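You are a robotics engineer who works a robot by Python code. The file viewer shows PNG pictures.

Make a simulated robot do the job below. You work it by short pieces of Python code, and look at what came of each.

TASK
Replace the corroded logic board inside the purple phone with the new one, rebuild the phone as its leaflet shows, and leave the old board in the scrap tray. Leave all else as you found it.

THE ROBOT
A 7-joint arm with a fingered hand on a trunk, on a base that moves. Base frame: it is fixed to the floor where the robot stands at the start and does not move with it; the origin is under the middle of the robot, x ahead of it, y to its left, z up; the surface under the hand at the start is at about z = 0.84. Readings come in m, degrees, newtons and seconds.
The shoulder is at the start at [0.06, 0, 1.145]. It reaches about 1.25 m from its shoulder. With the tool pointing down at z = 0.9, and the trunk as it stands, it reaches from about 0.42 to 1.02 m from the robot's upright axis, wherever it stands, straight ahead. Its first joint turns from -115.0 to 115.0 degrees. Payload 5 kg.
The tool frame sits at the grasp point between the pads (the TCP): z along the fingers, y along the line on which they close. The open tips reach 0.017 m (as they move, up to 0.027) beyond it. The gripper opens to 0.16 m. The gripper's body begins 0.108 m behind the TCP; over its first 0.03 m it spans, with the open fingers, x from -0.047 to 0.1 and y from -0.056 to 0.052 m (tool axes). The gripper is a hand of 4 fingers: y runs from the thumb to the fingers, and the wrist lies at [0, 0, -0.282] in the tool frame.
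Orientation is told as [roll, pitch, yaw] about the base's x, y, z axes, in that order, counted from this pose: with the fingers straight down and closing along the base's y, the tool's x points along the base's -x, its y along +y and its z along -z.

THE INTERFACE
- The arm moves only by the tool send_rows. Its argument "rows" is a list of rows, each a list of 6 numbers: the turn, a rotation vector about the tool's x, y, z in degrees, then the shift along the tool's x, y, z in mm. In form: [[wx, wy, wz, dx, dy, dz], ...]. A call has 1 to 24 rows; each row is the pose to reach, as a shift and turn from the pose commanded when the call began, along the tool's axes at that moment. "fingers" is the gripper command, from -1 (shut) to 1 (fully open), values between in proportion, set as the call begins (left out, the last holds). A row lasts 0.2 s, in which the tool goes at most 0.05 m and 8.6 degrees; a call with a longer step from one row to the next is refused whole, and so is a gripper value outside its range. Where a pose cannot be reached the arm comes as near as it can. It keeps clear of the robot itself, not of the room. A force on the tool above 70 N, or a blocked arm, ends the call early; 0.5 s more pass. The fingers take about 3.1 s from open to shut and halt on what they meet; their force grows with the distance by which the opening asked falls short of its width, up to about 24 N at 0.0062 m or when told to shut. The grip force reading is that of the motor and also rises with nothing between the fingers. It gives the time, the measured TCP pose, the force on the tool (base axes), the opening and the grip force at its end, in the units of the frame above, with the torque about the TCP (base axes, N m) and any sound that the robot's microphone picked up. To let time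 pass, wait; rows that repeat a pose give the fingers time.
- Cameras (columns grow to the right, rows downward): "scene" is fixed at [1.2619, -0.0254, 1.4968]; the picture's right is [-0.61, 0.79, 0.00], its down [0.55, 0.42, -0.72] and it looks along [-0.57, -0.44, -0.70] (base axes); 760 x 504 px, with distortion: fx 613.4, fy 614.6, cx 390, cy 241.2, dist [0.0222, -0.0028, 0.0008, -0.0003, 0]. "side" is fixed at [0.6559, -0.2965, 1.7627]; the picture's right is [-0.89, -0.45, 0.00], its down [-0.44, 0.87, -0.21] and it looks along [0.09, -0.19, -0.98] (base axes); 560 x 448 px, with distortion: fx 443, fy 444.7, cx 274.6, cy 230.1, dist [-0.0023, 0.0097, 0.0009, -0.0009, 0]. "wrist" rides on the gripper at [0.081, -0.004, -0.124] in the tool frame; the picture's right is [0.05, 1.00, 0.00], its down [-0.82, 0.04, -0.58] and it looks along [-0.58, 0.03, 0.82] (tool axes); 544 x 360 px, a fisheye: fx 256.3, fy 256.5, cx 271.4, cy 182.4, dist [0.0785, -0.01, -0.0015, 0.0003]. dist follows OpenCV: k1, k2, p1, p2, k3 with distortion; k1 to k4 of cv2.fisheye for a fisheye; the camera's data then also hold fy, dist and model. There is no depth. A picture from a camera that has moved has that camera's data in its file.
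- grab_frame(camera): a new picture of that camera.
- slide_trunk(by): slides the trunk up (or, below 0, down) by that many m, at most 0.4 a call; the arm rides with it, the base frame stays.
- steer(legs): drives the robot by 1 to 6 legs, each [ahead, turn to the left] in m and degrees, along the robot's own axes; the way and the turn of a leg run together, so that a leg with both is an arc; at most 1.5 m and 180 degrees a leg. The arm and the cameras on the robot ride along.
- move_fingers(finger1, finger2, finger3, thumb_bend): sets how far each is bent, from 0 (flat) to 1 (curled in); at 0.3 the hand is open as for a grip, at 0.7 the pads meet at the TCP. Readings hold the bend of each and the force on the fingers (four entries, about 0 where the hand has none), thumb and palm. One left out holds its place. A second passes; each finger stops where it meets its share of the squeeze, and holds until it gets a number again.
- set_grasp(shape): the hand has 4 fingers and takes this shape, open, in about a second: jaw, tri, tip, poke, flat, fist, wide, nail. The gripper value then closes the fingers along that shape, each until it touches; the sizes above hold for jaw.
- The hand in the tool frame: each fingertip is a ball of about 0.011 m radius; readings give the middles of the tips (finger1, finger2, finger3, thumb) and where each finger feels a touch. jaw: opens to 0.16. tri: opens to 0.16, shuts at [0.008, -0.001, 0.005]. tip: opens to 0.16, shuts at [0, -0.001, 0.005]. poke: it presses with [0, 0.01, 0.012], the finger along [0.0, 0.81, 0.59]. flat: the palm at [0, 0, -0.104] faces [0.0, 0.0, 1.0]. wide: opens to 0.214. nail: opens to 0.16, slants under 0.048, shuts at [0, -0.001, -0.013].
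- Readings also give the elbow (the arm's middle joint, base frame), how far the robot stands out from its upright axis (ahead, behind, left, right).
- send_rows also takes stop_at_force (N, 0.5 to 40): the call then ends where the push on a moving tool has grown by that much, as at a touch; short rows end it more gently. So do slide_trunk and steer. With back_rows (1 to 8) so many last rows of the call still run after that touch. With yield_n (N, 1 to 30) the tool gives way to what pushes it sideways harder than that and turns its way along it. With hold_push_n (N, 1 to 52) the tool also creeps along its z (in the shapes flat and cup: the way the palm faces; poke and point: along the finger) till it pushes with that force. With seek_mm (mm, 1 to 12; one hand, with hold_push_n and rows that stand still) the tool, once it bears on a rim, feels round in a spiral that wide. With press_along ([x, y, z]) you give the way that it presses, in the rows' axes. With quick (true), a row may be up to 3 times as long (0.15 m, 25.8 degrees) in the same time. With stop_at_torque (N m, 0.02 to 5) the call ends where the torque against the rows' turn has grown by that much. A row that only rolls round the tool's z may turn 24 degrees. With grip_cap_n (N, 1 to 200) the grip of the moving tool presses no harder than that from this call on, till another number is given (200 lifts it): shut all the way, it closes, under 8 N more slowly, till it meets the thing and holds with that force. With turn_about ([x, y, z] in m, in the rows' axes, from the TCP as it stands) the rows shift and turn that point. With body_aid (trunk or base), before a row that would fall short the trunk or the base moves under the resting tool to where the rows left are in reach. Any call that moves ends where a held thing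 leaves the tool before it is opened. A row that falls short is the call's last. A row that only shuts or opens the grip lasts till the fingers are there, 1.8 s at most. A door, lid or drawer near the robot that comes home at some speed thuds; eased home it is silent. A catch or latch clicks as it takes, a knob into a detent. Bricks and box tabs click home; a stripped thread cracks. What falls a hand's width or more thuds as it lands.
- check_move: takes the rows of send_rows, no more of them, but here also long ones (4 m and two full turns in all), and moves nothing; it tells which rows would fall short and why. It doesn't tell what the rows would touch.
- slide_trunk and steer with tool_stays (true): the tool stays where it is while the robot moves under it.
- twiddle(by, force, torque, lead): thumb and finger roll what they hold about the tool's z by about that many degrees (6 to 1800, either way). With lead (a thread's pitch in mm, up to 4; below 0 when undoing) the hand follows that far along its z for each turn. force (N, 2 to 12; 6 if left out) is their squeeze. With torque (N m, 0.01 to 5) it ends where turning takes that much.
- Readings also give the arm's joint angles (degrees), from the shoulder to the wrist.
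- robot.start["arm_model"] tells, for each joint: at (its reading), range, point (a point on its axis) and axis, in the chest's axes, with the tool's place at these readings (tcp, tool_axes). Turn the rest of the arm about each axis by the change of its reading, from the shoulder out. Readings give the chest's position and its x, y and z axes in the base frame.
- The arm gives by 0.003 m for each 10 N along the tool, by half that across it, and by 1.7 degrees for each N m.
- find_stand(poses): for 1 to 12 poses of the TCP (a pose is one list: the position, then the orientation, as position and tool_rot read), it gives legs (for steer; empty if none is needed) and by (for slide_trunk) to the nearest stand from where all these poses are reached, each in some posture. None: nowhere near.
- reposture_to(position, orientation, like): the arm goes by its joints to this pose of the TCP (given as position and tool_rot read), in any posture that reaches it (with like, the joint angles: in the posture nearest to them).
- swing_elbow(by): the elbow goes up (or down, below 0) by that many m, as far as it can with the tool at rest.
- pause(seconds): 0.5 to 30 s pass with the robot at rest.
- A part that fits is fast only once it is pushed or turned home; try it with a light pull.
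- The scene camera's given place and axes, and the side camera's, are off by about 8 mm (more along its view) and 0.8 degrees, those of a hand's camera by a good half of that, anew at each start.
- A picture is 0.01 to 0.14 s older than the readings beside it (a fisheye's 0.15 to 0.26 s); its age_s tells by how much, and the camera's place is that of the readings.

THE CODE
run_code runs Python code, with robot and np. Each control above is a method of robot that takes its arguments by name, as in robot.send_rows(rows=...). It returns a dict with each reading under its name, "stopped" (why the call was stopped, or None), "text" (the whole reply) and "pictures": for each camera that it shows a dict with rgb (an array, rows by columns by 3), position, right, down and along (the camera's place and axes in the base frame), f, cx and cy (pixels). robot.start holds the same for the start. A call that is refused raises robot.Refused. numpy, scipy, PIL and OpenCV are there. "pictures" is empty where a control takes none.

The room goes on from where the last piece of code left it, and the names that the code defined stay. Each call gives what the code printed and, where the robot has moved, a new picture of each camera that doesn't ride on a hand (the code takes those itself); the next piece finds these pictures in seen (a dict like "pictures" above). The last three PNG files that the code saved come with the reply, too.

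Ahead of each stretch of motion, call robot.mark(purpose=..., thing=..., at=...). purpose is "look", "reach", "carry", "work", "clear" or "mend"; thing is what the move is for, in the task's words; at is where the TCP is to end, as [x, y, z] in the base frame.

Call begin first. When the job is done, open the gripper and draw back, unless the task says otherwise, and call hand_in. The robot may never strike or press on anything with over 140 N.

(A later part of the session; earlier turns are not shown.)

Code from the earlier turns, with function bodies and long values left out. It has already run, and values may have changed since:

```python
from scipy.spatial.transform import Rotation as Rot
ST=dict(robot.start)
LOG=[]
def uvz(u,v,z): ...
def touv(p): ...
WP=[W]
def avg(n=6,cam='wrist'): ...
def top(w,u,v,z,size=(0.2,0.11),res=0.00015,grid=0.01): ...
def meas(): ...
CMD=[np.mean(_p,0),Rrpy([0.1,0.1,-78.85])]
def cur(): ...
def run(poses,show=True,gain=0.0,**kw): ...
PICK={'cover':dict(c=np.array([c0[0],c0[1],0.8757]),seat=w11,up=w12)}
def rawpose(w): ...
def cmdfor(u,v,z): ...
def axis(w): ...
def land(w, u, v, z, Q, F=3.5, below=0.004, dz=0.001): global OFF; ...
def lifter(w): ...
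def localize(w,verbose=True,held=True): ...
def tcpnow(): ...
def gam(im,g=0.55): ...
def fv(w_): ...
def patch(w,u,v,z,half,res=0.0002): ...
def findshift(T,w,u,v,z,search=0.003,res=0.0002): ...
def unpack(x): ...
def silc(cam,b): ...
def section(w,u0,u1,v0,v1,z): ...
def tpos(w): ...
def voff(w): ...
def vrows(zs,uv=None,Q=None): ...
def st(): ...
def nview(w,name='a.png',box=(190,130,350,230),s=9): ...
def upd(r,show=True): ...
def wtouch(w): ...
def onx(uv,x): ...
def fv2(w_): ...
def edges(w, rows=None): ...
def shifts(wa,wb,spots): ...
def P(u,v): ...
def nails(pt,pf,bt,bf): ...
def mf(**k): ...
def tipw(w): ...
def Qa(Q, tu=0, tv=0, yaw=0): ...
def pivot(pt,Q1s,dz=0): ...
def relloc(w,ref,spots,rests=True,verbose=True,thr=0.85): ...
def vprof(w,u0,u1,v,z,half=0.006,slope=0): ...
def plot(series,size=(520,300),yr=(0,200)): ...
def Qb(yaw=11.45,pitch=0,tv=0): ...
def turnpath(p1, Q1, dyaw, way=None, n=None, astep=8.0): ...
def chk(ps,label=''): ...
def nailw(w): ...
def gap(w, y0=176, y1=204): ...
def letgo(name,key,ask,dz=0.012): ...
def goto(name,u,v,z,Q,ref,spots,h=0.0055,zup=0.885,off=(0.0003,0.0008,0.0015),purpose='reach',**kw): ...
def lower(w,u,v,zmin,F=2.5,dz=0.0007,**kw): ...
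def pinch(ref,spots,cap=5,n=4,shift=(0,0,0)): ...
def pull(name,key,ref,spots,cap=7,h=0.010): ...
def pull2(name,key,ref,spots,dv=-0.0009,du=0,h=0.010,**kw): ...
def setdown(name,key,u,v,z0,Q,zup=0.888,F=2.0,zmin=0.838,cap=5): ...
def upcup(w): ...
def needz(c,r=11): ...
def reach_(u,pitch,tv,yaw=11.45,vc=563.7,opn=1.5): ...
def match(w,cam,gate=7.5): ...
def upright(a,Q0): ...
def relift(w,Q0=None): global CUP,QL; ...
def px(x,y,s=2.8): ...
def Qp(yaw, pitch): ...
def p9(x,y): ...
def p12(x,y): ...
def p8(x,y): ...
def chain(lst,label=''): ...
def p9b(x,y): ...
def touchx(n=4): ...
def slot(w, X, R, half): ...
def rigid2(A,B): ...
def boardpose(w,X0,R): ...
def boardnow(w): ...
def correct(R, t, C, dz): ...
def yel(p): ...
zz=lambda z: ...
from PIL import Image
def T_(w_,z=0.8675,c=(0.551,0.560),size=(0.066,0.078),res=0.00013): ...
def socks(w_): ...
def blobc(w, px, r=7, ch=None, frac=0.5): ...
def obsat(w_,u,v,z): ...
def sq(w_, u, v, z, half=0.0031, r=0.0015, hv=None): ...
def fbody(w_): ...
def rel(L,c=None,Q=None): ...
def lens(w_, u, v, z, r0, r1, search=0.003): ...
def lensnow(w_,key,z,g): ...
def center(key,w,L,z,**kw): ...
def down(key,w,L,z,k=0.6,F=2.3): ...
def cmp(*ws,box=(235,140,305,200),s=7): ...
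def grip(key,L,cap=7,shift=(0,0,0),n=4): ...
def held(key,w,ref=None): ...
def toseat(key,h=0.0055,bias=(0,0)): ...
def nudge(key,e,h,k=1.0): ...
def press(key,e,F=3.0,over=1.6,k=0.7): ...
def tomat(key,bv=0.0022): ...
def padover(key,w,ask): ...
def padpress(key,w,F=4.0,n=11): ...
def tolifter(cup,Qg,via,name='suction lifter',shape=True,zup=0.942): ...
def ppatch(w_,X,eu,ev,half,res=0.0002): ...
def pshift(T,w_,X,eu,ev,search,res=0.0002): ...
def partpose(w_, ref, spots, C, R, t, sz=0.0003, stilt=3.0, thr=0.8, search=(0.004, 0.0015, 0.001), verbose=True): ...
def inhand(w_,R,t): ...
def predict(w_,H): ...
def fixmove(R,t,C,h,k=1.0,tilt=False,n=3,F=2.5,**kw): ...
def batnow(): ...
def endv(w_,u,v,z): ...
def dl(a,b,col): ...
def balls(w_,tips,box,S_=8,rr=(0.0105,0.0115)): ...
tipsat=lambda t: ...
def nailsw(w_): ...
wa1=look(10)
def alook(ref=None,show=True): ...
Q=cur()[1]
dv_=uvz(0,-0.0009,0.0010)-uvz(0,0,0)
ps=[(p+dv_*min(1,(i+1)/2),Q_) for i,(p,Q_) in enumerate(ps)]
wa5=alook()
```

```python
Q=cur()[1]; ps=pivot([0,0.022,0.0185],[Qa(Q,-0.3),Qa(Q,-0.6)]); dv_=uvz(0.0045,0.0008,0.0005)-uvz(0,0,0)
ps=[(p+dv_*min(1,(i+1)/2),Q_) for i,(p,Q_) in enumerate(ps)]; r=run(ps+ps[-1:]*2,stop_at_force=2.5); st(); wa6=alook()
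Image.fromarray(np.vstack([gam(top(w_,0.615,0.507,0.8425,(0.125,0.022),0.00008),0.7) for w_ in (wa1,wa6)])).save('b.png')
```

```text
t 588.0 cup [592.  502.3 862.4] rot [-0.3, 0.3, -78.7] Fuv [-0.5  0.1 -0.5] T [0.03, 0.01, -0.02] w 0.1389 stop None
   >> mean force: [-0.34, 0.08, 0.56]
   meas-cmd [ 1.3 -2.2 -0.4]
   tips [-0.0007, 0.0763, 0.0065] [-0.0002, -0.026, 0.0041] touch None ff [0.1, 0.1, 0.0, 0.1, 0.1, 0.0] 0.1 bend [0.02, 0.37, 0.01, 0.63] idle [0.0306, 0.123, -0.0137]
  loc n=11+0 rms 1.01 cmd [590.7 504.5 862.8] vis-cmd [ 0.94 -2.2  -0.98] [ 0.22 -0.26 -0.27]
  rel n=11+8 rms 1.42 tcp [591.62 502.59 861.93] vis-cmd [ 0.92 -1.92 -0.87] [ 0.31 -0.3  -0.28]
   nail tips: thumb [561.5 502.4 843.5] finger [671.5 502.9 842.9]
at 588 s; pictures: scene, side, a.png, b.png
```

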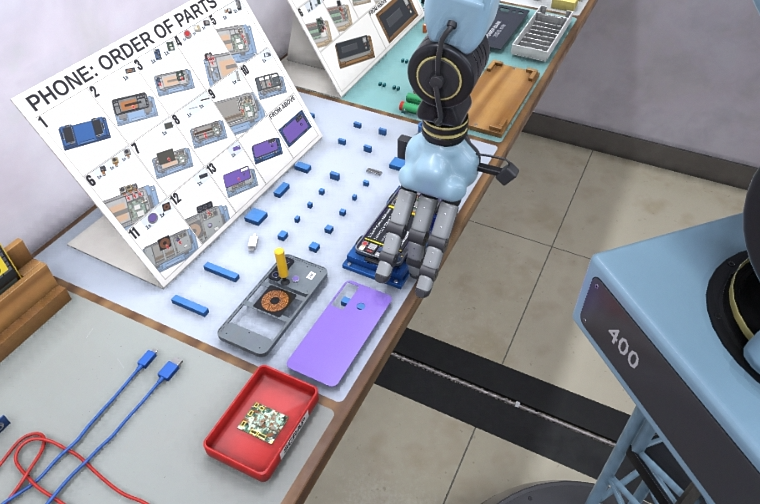

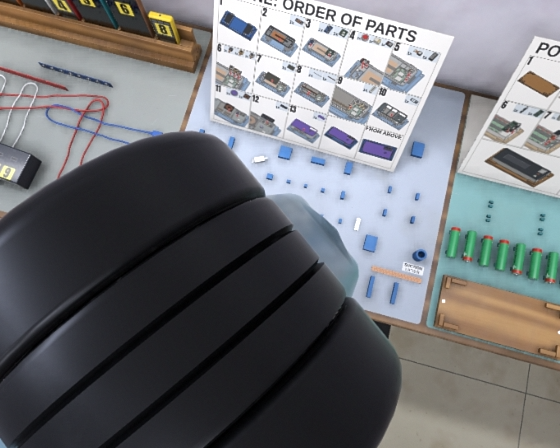

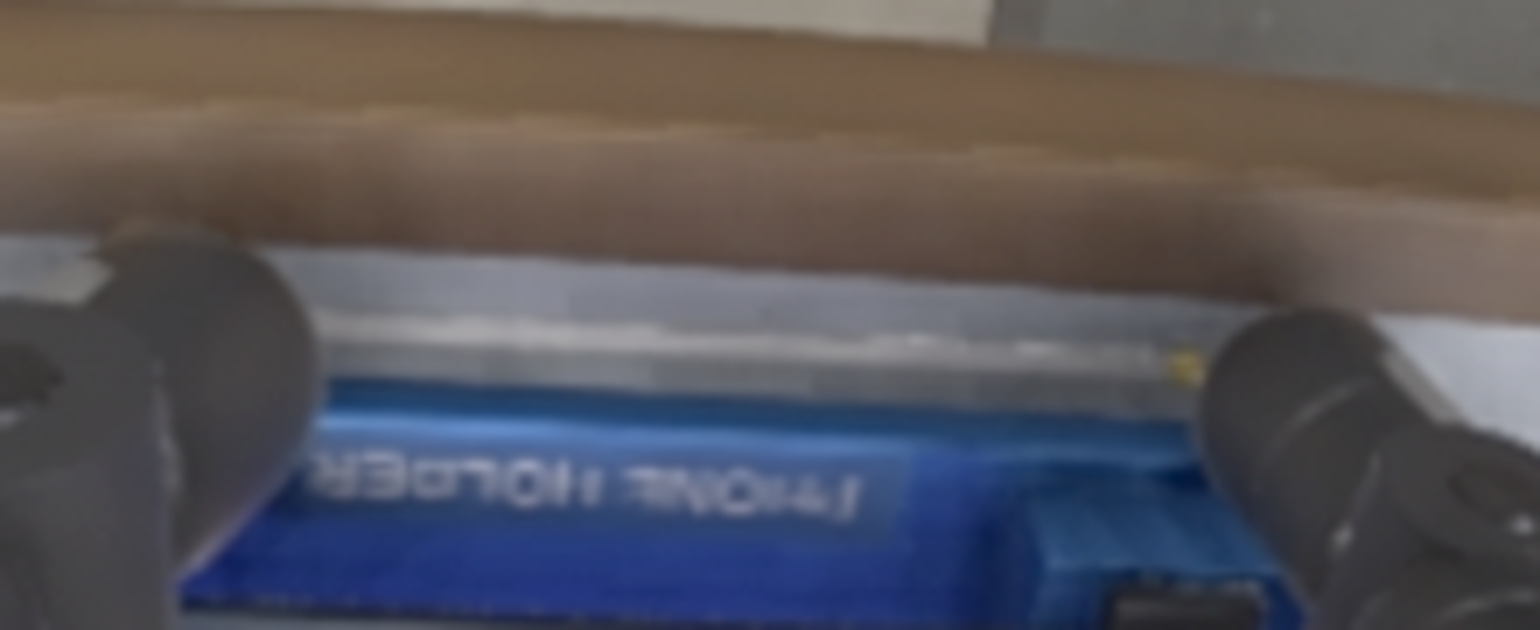

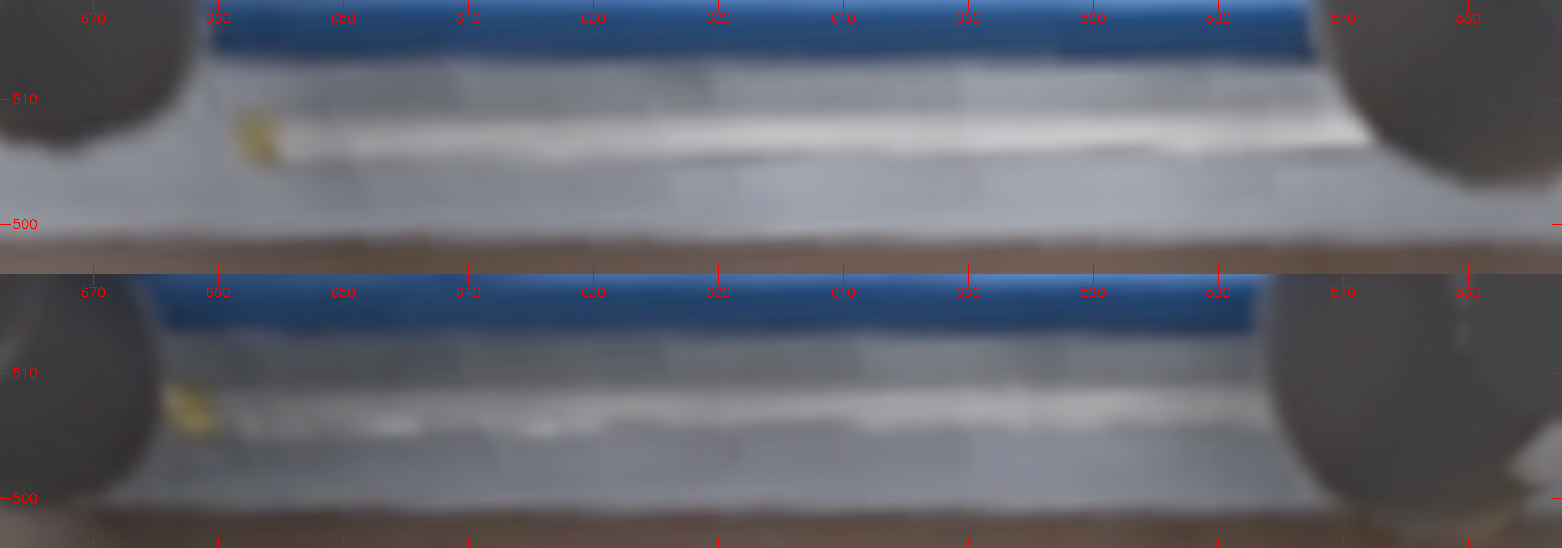

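```python
r=run(rel([(0,-0.4,-0.4*(i+1)) for i in range(11)]),stop_at_force=2.4); st(); wa7=alook()
```

```text
t 591.0 cup [591.7 502.5 857.8] rot [-0.3, 0.3, -78.7] Fuv [0.2 0.2 1. ] T [0.0, -0.03, 0.01] w 0.1399 stop stopped in row 11: the force on the tool changed by as much as was asked; the commanded pose now lies on the row's line, as far along as the tool got
   >> stopped in row 11: the force on the tool changed by as much as was asked; the commanded pose now lies on the row's line, as far along as the tool got
   tips [-0.0007, 0.0763, 0.0065] [0.0002, -0.0273, 0.0037] touch [None, None, None, [-0.0088, -0.0295, 0.0183]] ff [0.0, 0.1, 0.0, 0.0, 0.3, 0.0] 0.5 bend [0.01, 0.37, 0.01, 0.63] idle [0.0306, 0.124, -0.0144]
  loc n=12+0 rms 1.17 cmd [590.7 504.1 857.8] vis-cmd [ 0.99 -1.29  0.62] [ 0.28 -0.18 -0.25]
  rel n=11+8 rms 1.86 tcp [591.64 502.66 858.62] vis-cmd [ 0.95 -1.45  0.82] [ 0.35 -0.29 -0.28]
   nail tips: thumb [560.3 502.4 840.5] finger [671.6 503.  839.6]
    contact [562.  511.2 840.4]
at 591 s; pictures: scene, side, a.png
```

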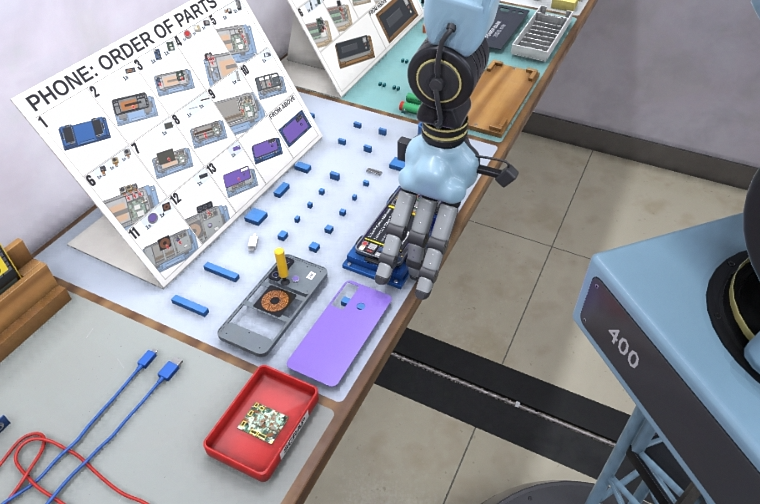

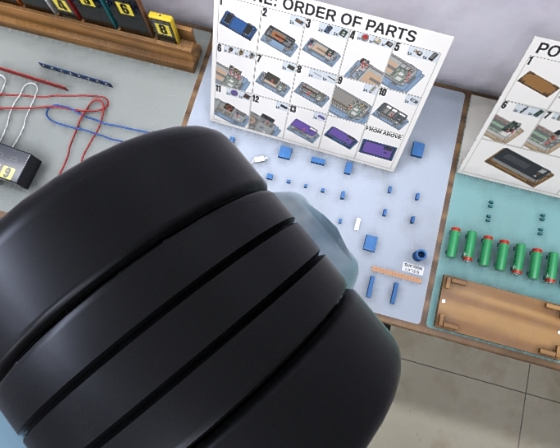

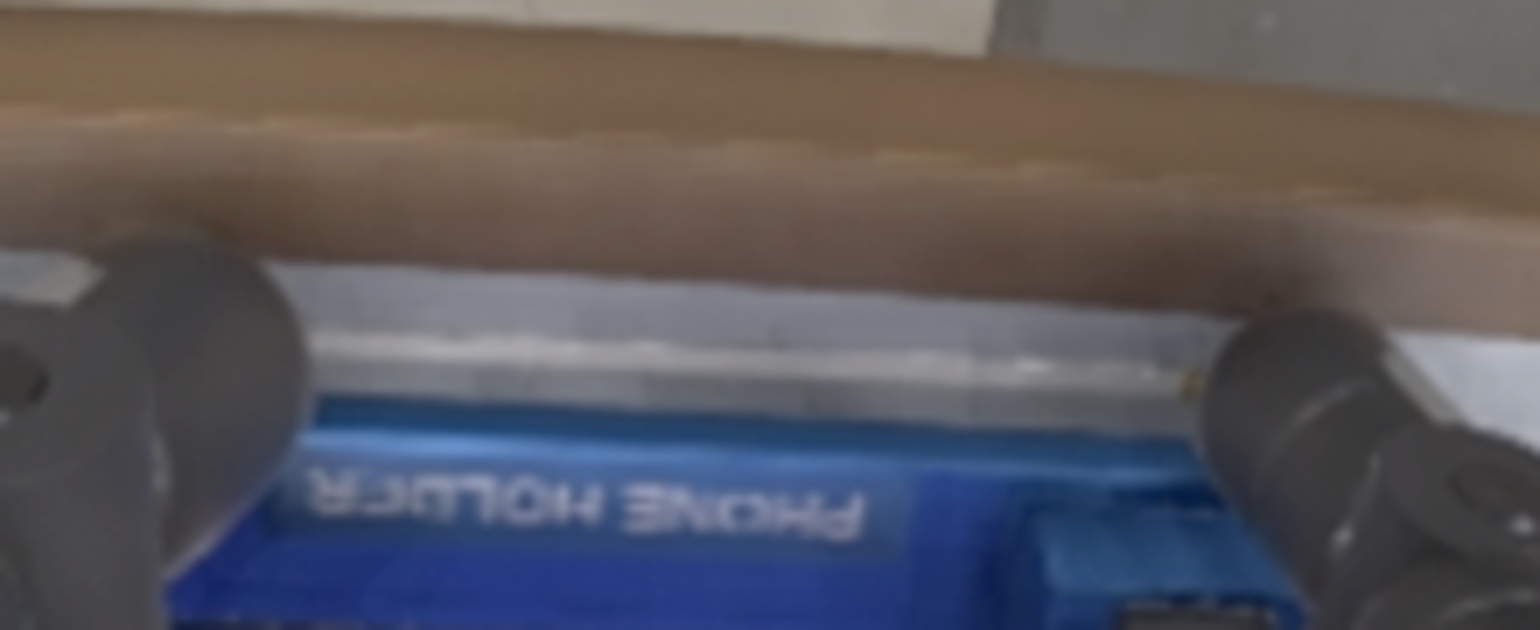

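```python
Q=cur()[1]; ps=pivot([0,-0.029,0.018],[Qa(Q,-0.22*(i+1)) for i in range(10)]); r=run(ps,stop_at_force=2.2); st()
if r['stopped']: CMD[1]=Rot.from_rotvec(Rot.from_matrix(wa7['tcp'][1]@rawpose(wa7)[1].T).as_rotvec()).as_matrix()@meas()[1]
wa8=alook(); print(touv(cur()[1][:,1]).round(4))
```

```text
t 592.1 cup [591.2 502.5 857.9] rot [-0.8, 0.1, -78.7] Fuv [ 0.5 -0.7  1. ] T [-0.01, 0.01, 0.0] w 0.1395 stop stopped in row 3: the force on the tool changed by as much as was asked; the commanded pose now lies on the row's line, as far along as the tool got
   >> stopped in row 3: the force on the tool changed by as much as was asked; the commanded pose now lies on the row's line, as far along as the tool got
   tips [0.0, 0.0767, 0.0068] [0.0002, -0.0273, 0.0037] touch [None, None, None, [-0.0029, -0.03, 0.0194]] ff [0.0, 0.0, 0.1, 0.0, 1.3, 0.0] 0.7 bend [0.01, 0.37, 0.01, 0.64] idle [0.0306, 0.124, -0.0144]
  loc n=11+0 rms 0.70 cmd [590.8 504.1 857.6] vis-cmd [-0.03 -1.31  0.84] [ 0.22 -0.28 -0.29]
  rel n=10+9 rms 2.44 tcp [590.84 502.53 858.69] vis-cmd [ 0.05 -1.58  1.05] [ 0.27 -0.37 -0.35]
   nail tips: thumb [559.3 502.4 840.8] finger [671.  502.9 838.8]
    contact [560.6 505.3 839.6]
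[ 0.9998 -0.001  -0.0184]
at 592 s; pictures: scene, side, a.png
```

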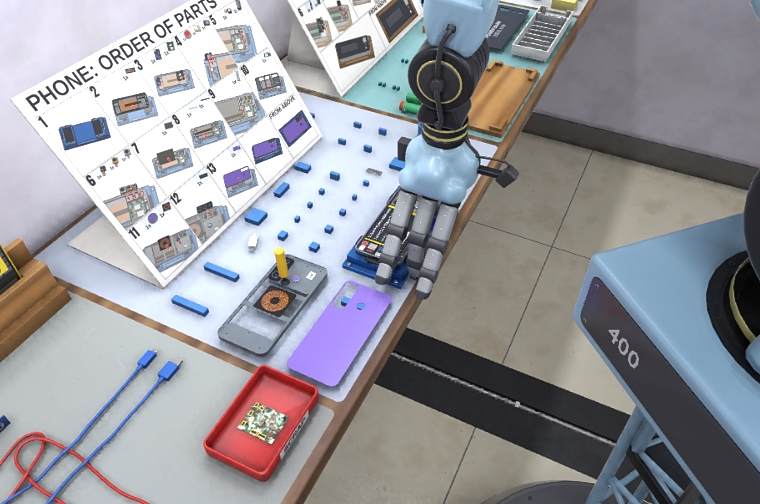

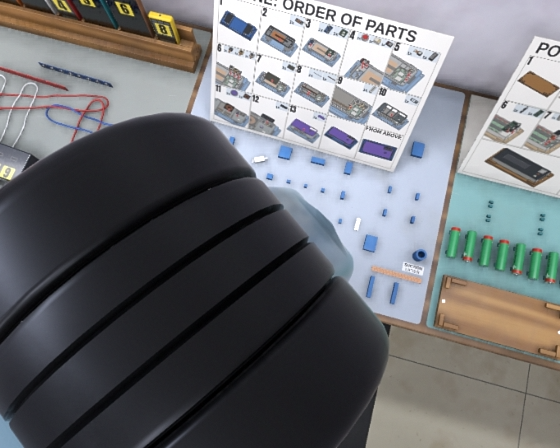

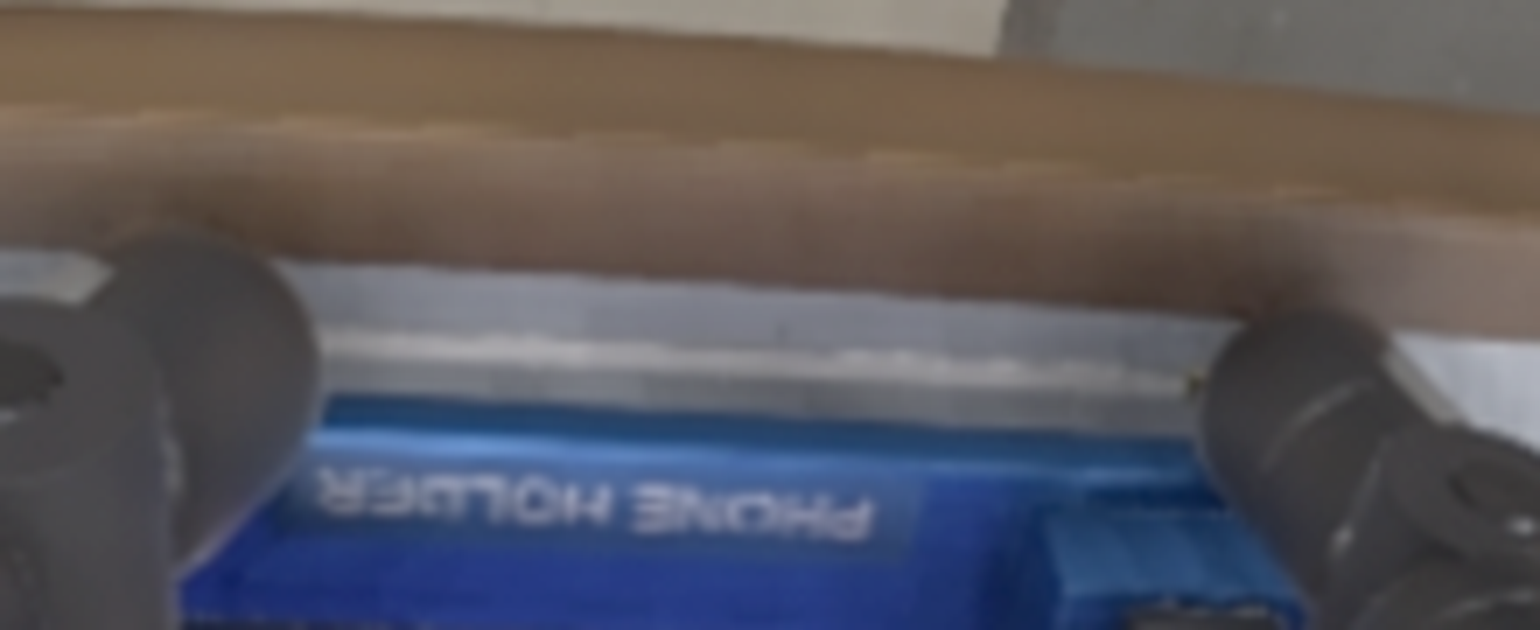

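```python
import inspect
w=alook()
print(ST['text'])
s=avg(4,'side'); sc=avg(4,'scene')
Image.fromarray(gam(w['rgb'])).resize((1632,1080),Image.LANCZOS).save('full.png')
```

```text
loc n=11+0 rms 0.72 cmd [590.8 504.1 857.6] vis-cmd [-0.02 -1.3   0.84] [ 0.22 -0.27 -0.29]
  rel n=10+9 rms 2.42 tcp [590.85 502.54 858.68] vis-cmd [ 0.06 -1.58  1.04] [ 0.27 -0.38 -0.35]
   nail tips: thumb [559.3 502.4 840.8] finger [671.  502.9 838.8]
    contact [560.6 505.3 839.6]
clock: 592.1
position: [0.6792, -0.3751, 0.8579]
tool_rot: [-0.8, 0.1, -78.7]
force: [0.3, 0.8, 1.0]
ft_torque: [-0.01, 0.01, 0.0]
width: 0.1395
finger_force: 0.7
shape: fingers
bend: [0.01, 0.37, 0.01, 0.64]
finger forces: [0.0, 0.0, 0.1, 0.0, 1.3, 0.0]
fingertips: [[0.0306, 0.124, -0.0144], [0.0, 0.0767, 0.0068], [-0.0292, 0.1238, -0.0131], [0.0002, -0.0273, 0.0037]]
touch: [-, -, -, [-0.0029, -0.03, 0.0194]]
joint angles: [85.0, 44.3, 5.4, 130.1, 139.0, -6.9, 95.7]
elbow: [0.6947, -0.2774, 1.5957]
joints allow a turn about the tool's z of: [100.0, -140.0]
trunk travel left (down, up): [-0.623, 0.367]
robot x, y, heading: [0.8173, 0.093, -32.6]
stands out: [0.31, 0.31, 0.35, 0.534]
chest position: [0.8144, 0.0894, 1.2683]
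chest axes: [[0.8418, -0.5398, 0.0003], [0.5398, 0.8418, 0.0035], [-0.0021, -0.0028, 1.0]]
stops so far: 1
stopped in row 3: the force on the tool changed by as much as was asked; the commanded pose now lies on the row's line, as far along as the tool got
at 592 s; pictures: a.png, full.png
```

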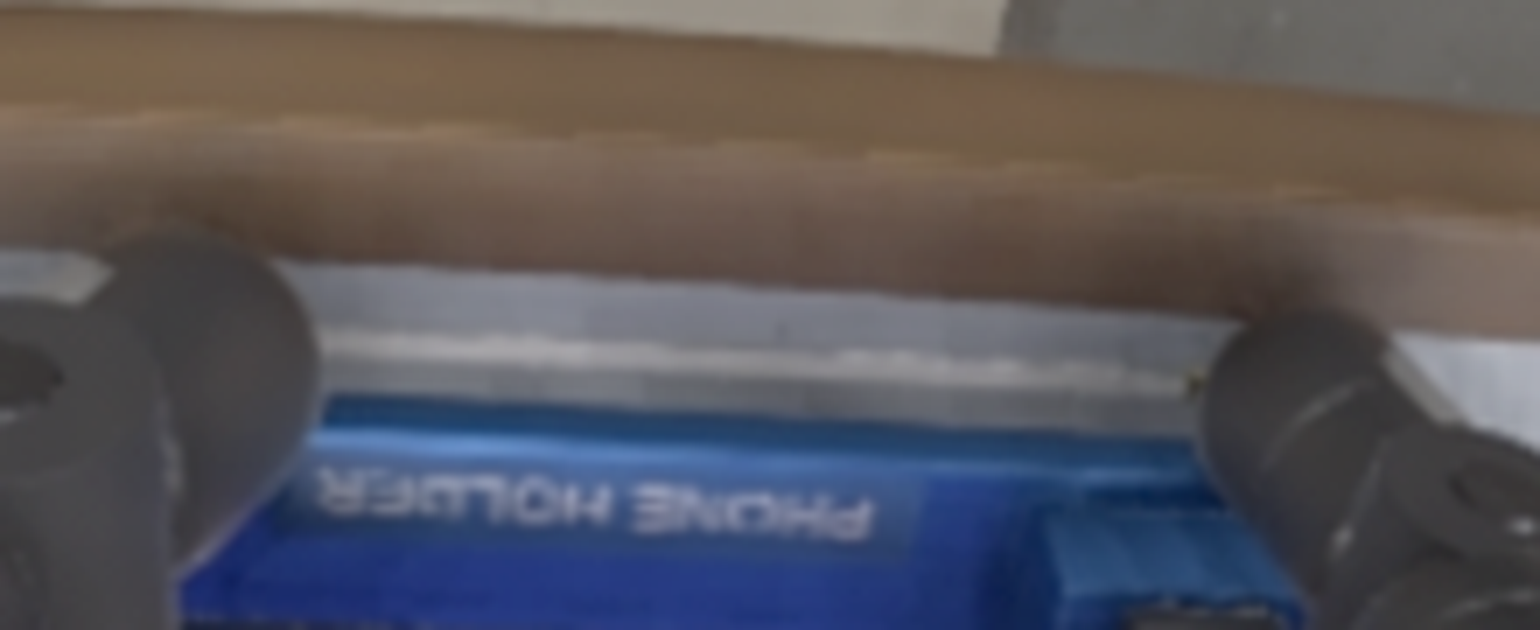

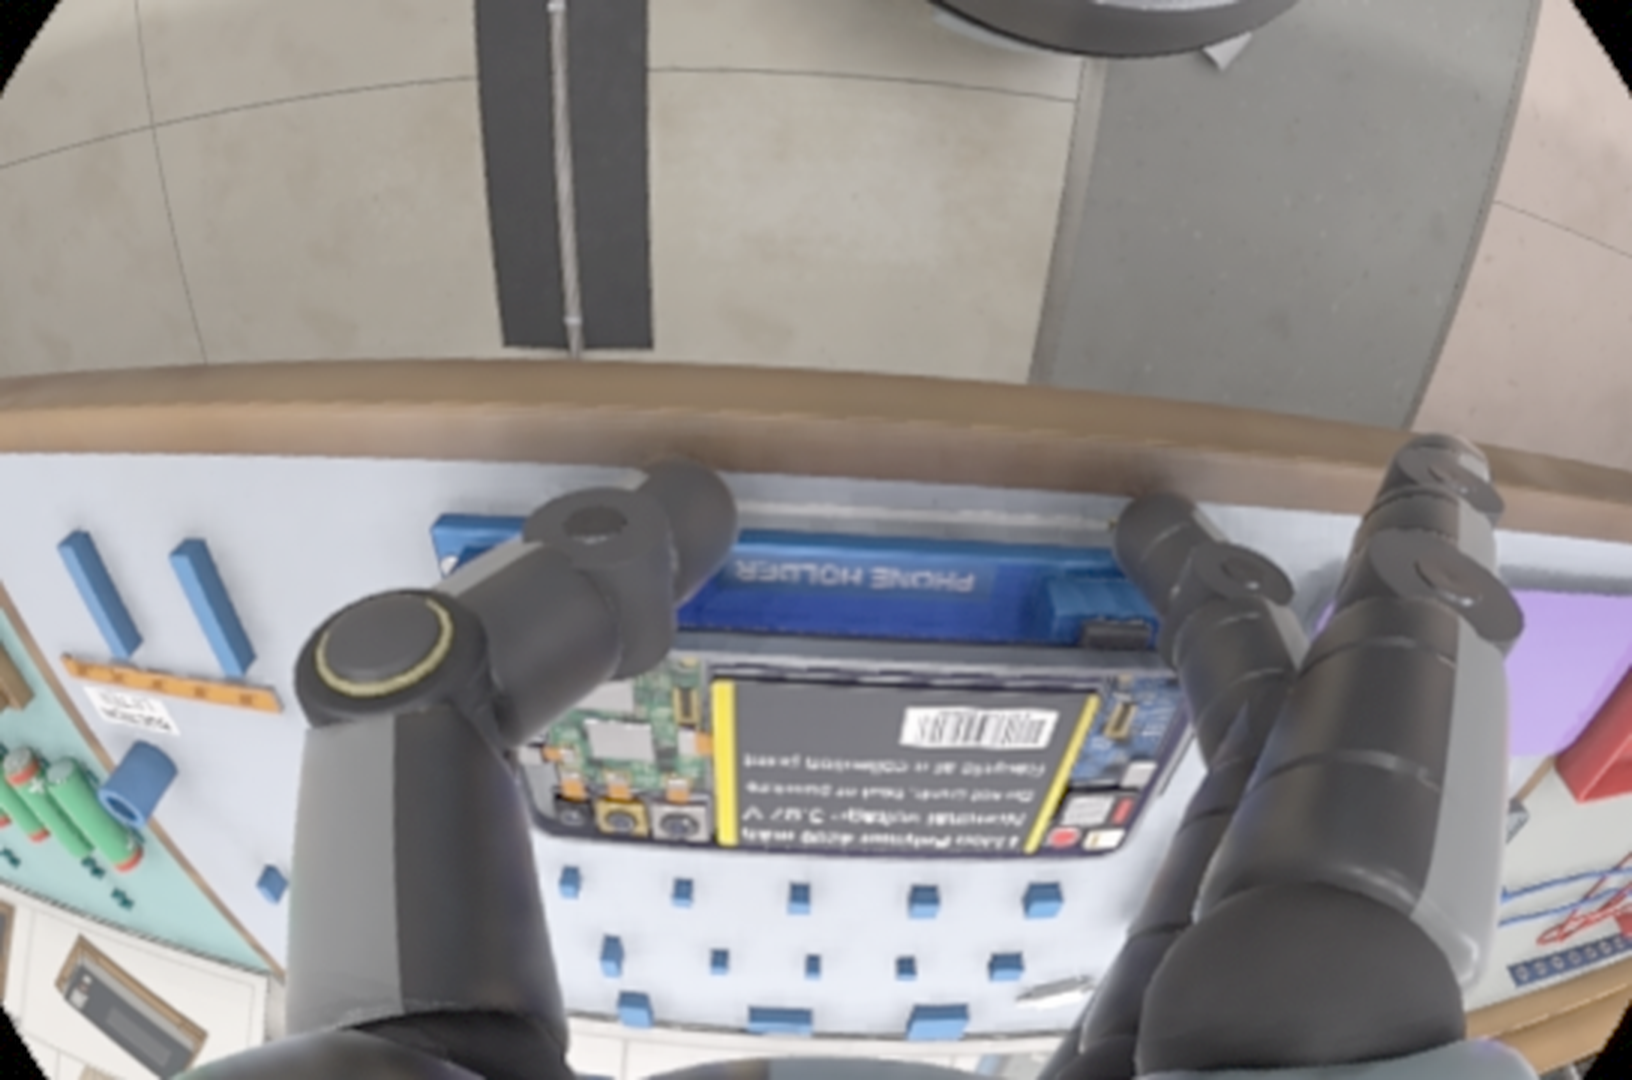

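```python
robot.mark(purpose='mend',thing='antenna',at=list(cur()[0]))
Q=cur()[1]
ps=pivot([0,-0.029,0.018],[Qa(Q,-0.3),Qa(Q,-0.6),Qa(Q,-0.6)])
run(ps); st(); wa9=alook()
```

```text
t 593.0 cup [591.8 502.1 857.9] rot [-1.2, 0.4, -78.7] Fuv [0.9 0.1 1.3] T [0.04, -0.11, -0.03] w 0.1396 stop None
   meas-cmd [ 0.8 -2.   0.6]
   tips [-0.0001, 0.0775, 0.0062] [0.0002, -0.0273, 0.0037] touch [None, [-0.0042, 0.0825, 0.0166], None, None] ff [0.1, 1.2, 0.0, 0.1, 0.0, 0.0] 0.9 bend [0.01, 0.37, 0.01, 0.62] idle [0.0306, 0.124, -0.0144]
  loc n=12+0 rms 1.38 cmd [591.  504.1 857.3] vis-cmd [ 1.57 -1.28  1.39] [ 0.48 -0.34 -0.25]
  rel n=11+9 rms 1.75 tcp [592.57 502.9  858.89] vis-cmd [ 1.6  -1.21  1.56] [ 0.55 -0.41 -0.28]
   nail tips: thumb [560.9 502.7 841.3] finger [673.4 503.1 838.9]
    contact [674.7 507.3 840.6]
at 593 s; pictures: scene, side, a.png
```

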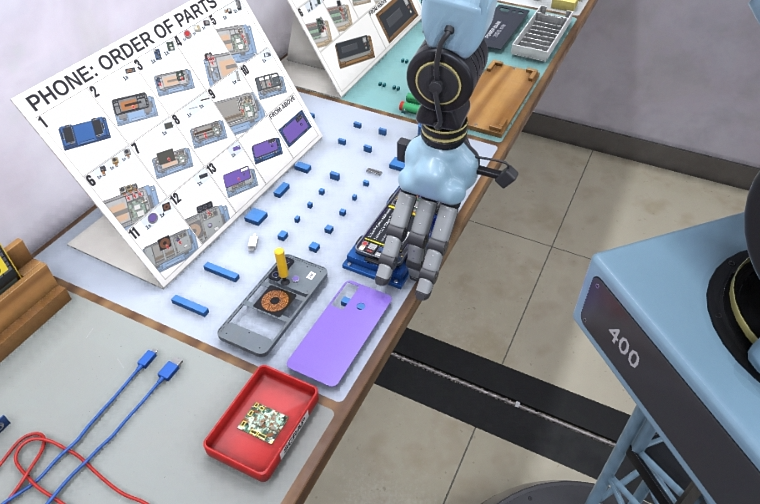

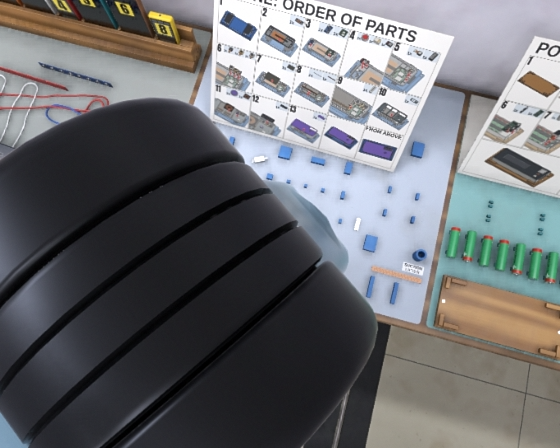

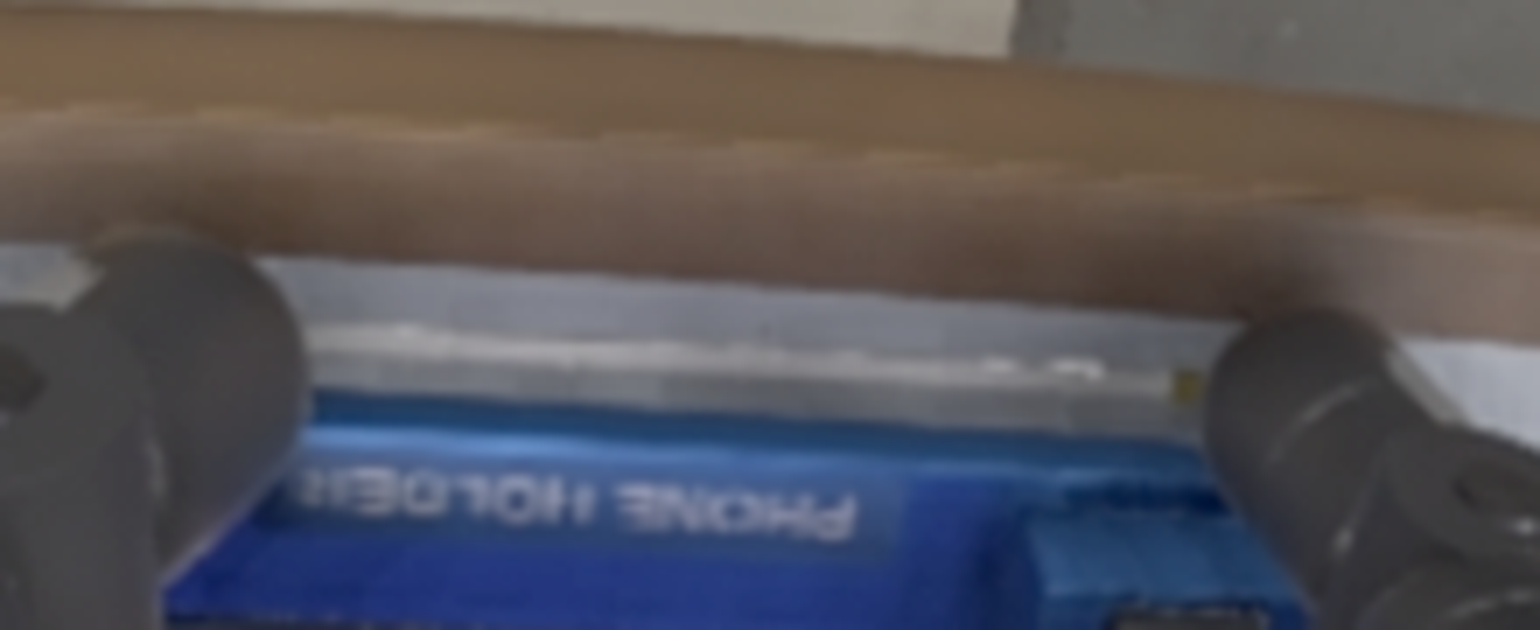

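```python
print(len(WP), robot.start.get('width'), robot.start.get('bend'))
print(list(PICK.keys()), {k:list(v.keys()) for k,v in PICK.items()})
p0=robot.start['pictures'].get('wrist')
ims=[]
if p0 is not None: ims.append(gam(p0['rgb'],0.6))
ims.append(gam(wa9['rgb'],0.6))
for k in ['wt3','wr0']:
    ims.append(gam(globals()[k]['rgb'],0.6))
ims=[np.array(Image.fromarray(i).crop((60,100,520,300)).resize((1380,600),Image.LANCZOS)) for i in ims]
Image.fromarray(np.vstack(ims[:2])).save('a.png'); Image.fromarray(np.vstack(ims[2:])).save('b.png')
print(type(LOG),len(LOG), LOG[-1].keys() if isinstance(LOG[-1],dict) else type(LOG[-1]))
```

```text
239 0.16 [0.3, 0.3, 0.3, 0.3]
['cover', 'frame', 'bracket', 'flex', 'antenna', 'big', 'mid', 'small', 'battery', 'front', 'board'] {'cover': ['c', 'seat', 'up', 'rest', 'restpic'], 'frame': ['c', 'seat', 'up', 'hang', 'lean', 'rest', 'restpic', 'left'], 'bracket': ['seat', 'cmd', 'touch', 'tips', 'up', 'rest', 'restcmd', 'left'], 'flex': ['seat', 'cmd', 'touch', 'tips', 'up', 'rest', 'restcmd', 'resttips', 'left'], 'antenna': ['seat', 'cmd', 'touch', 'tips', 'hover'], 'big': ['seat', 'cmd', 'touch', 'tips', 'hover', 'up', 'rest', 'restcmd', 'resttips', 'left'], 'mid': ['hover', 'seat', 'cmd', 'touch', 'tips', 'up', 'rest', 'restcmd', 'resttips', 'left'], 'small': ['hover', 'seat', 'cmd', 'touch', 'tips', 'up', 'rest', 'restcmd', 'resttips', 'left'], 'battery': ['hover', 'seat', 'cmd', 'Q', 'CUP', 'pressed', 'pressedcmd', 'up', 'rest', 'restcmd', 'left'], 'front': ['hover', 'seat', 'cmd', 'touch', 'tips', 'up', 'rest', 'restcmd', 'resttips', 'left'], 'board': ['hover', 'pressed', 'pressedcmd', 'Q', 'CUP', 'up']}
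<class 'list'> 297 dict_keys(['stopped', 'text', 'clock', 'position', 'tool_rot', 'force', 'ft_torque', 'width', 'finger_force', 'shape', 'bend', 'finger forces', 'fingertips', 'touch', 'joint angles', 'elbow', "joints allow a turn about the tool's z of", 'trunk travel left (down, up)', 'robot x, y, heading', 'stands out', 'chest position', 'chest axes', 'stops so far'])
at 593 s; pictures: a.png, b.png
```

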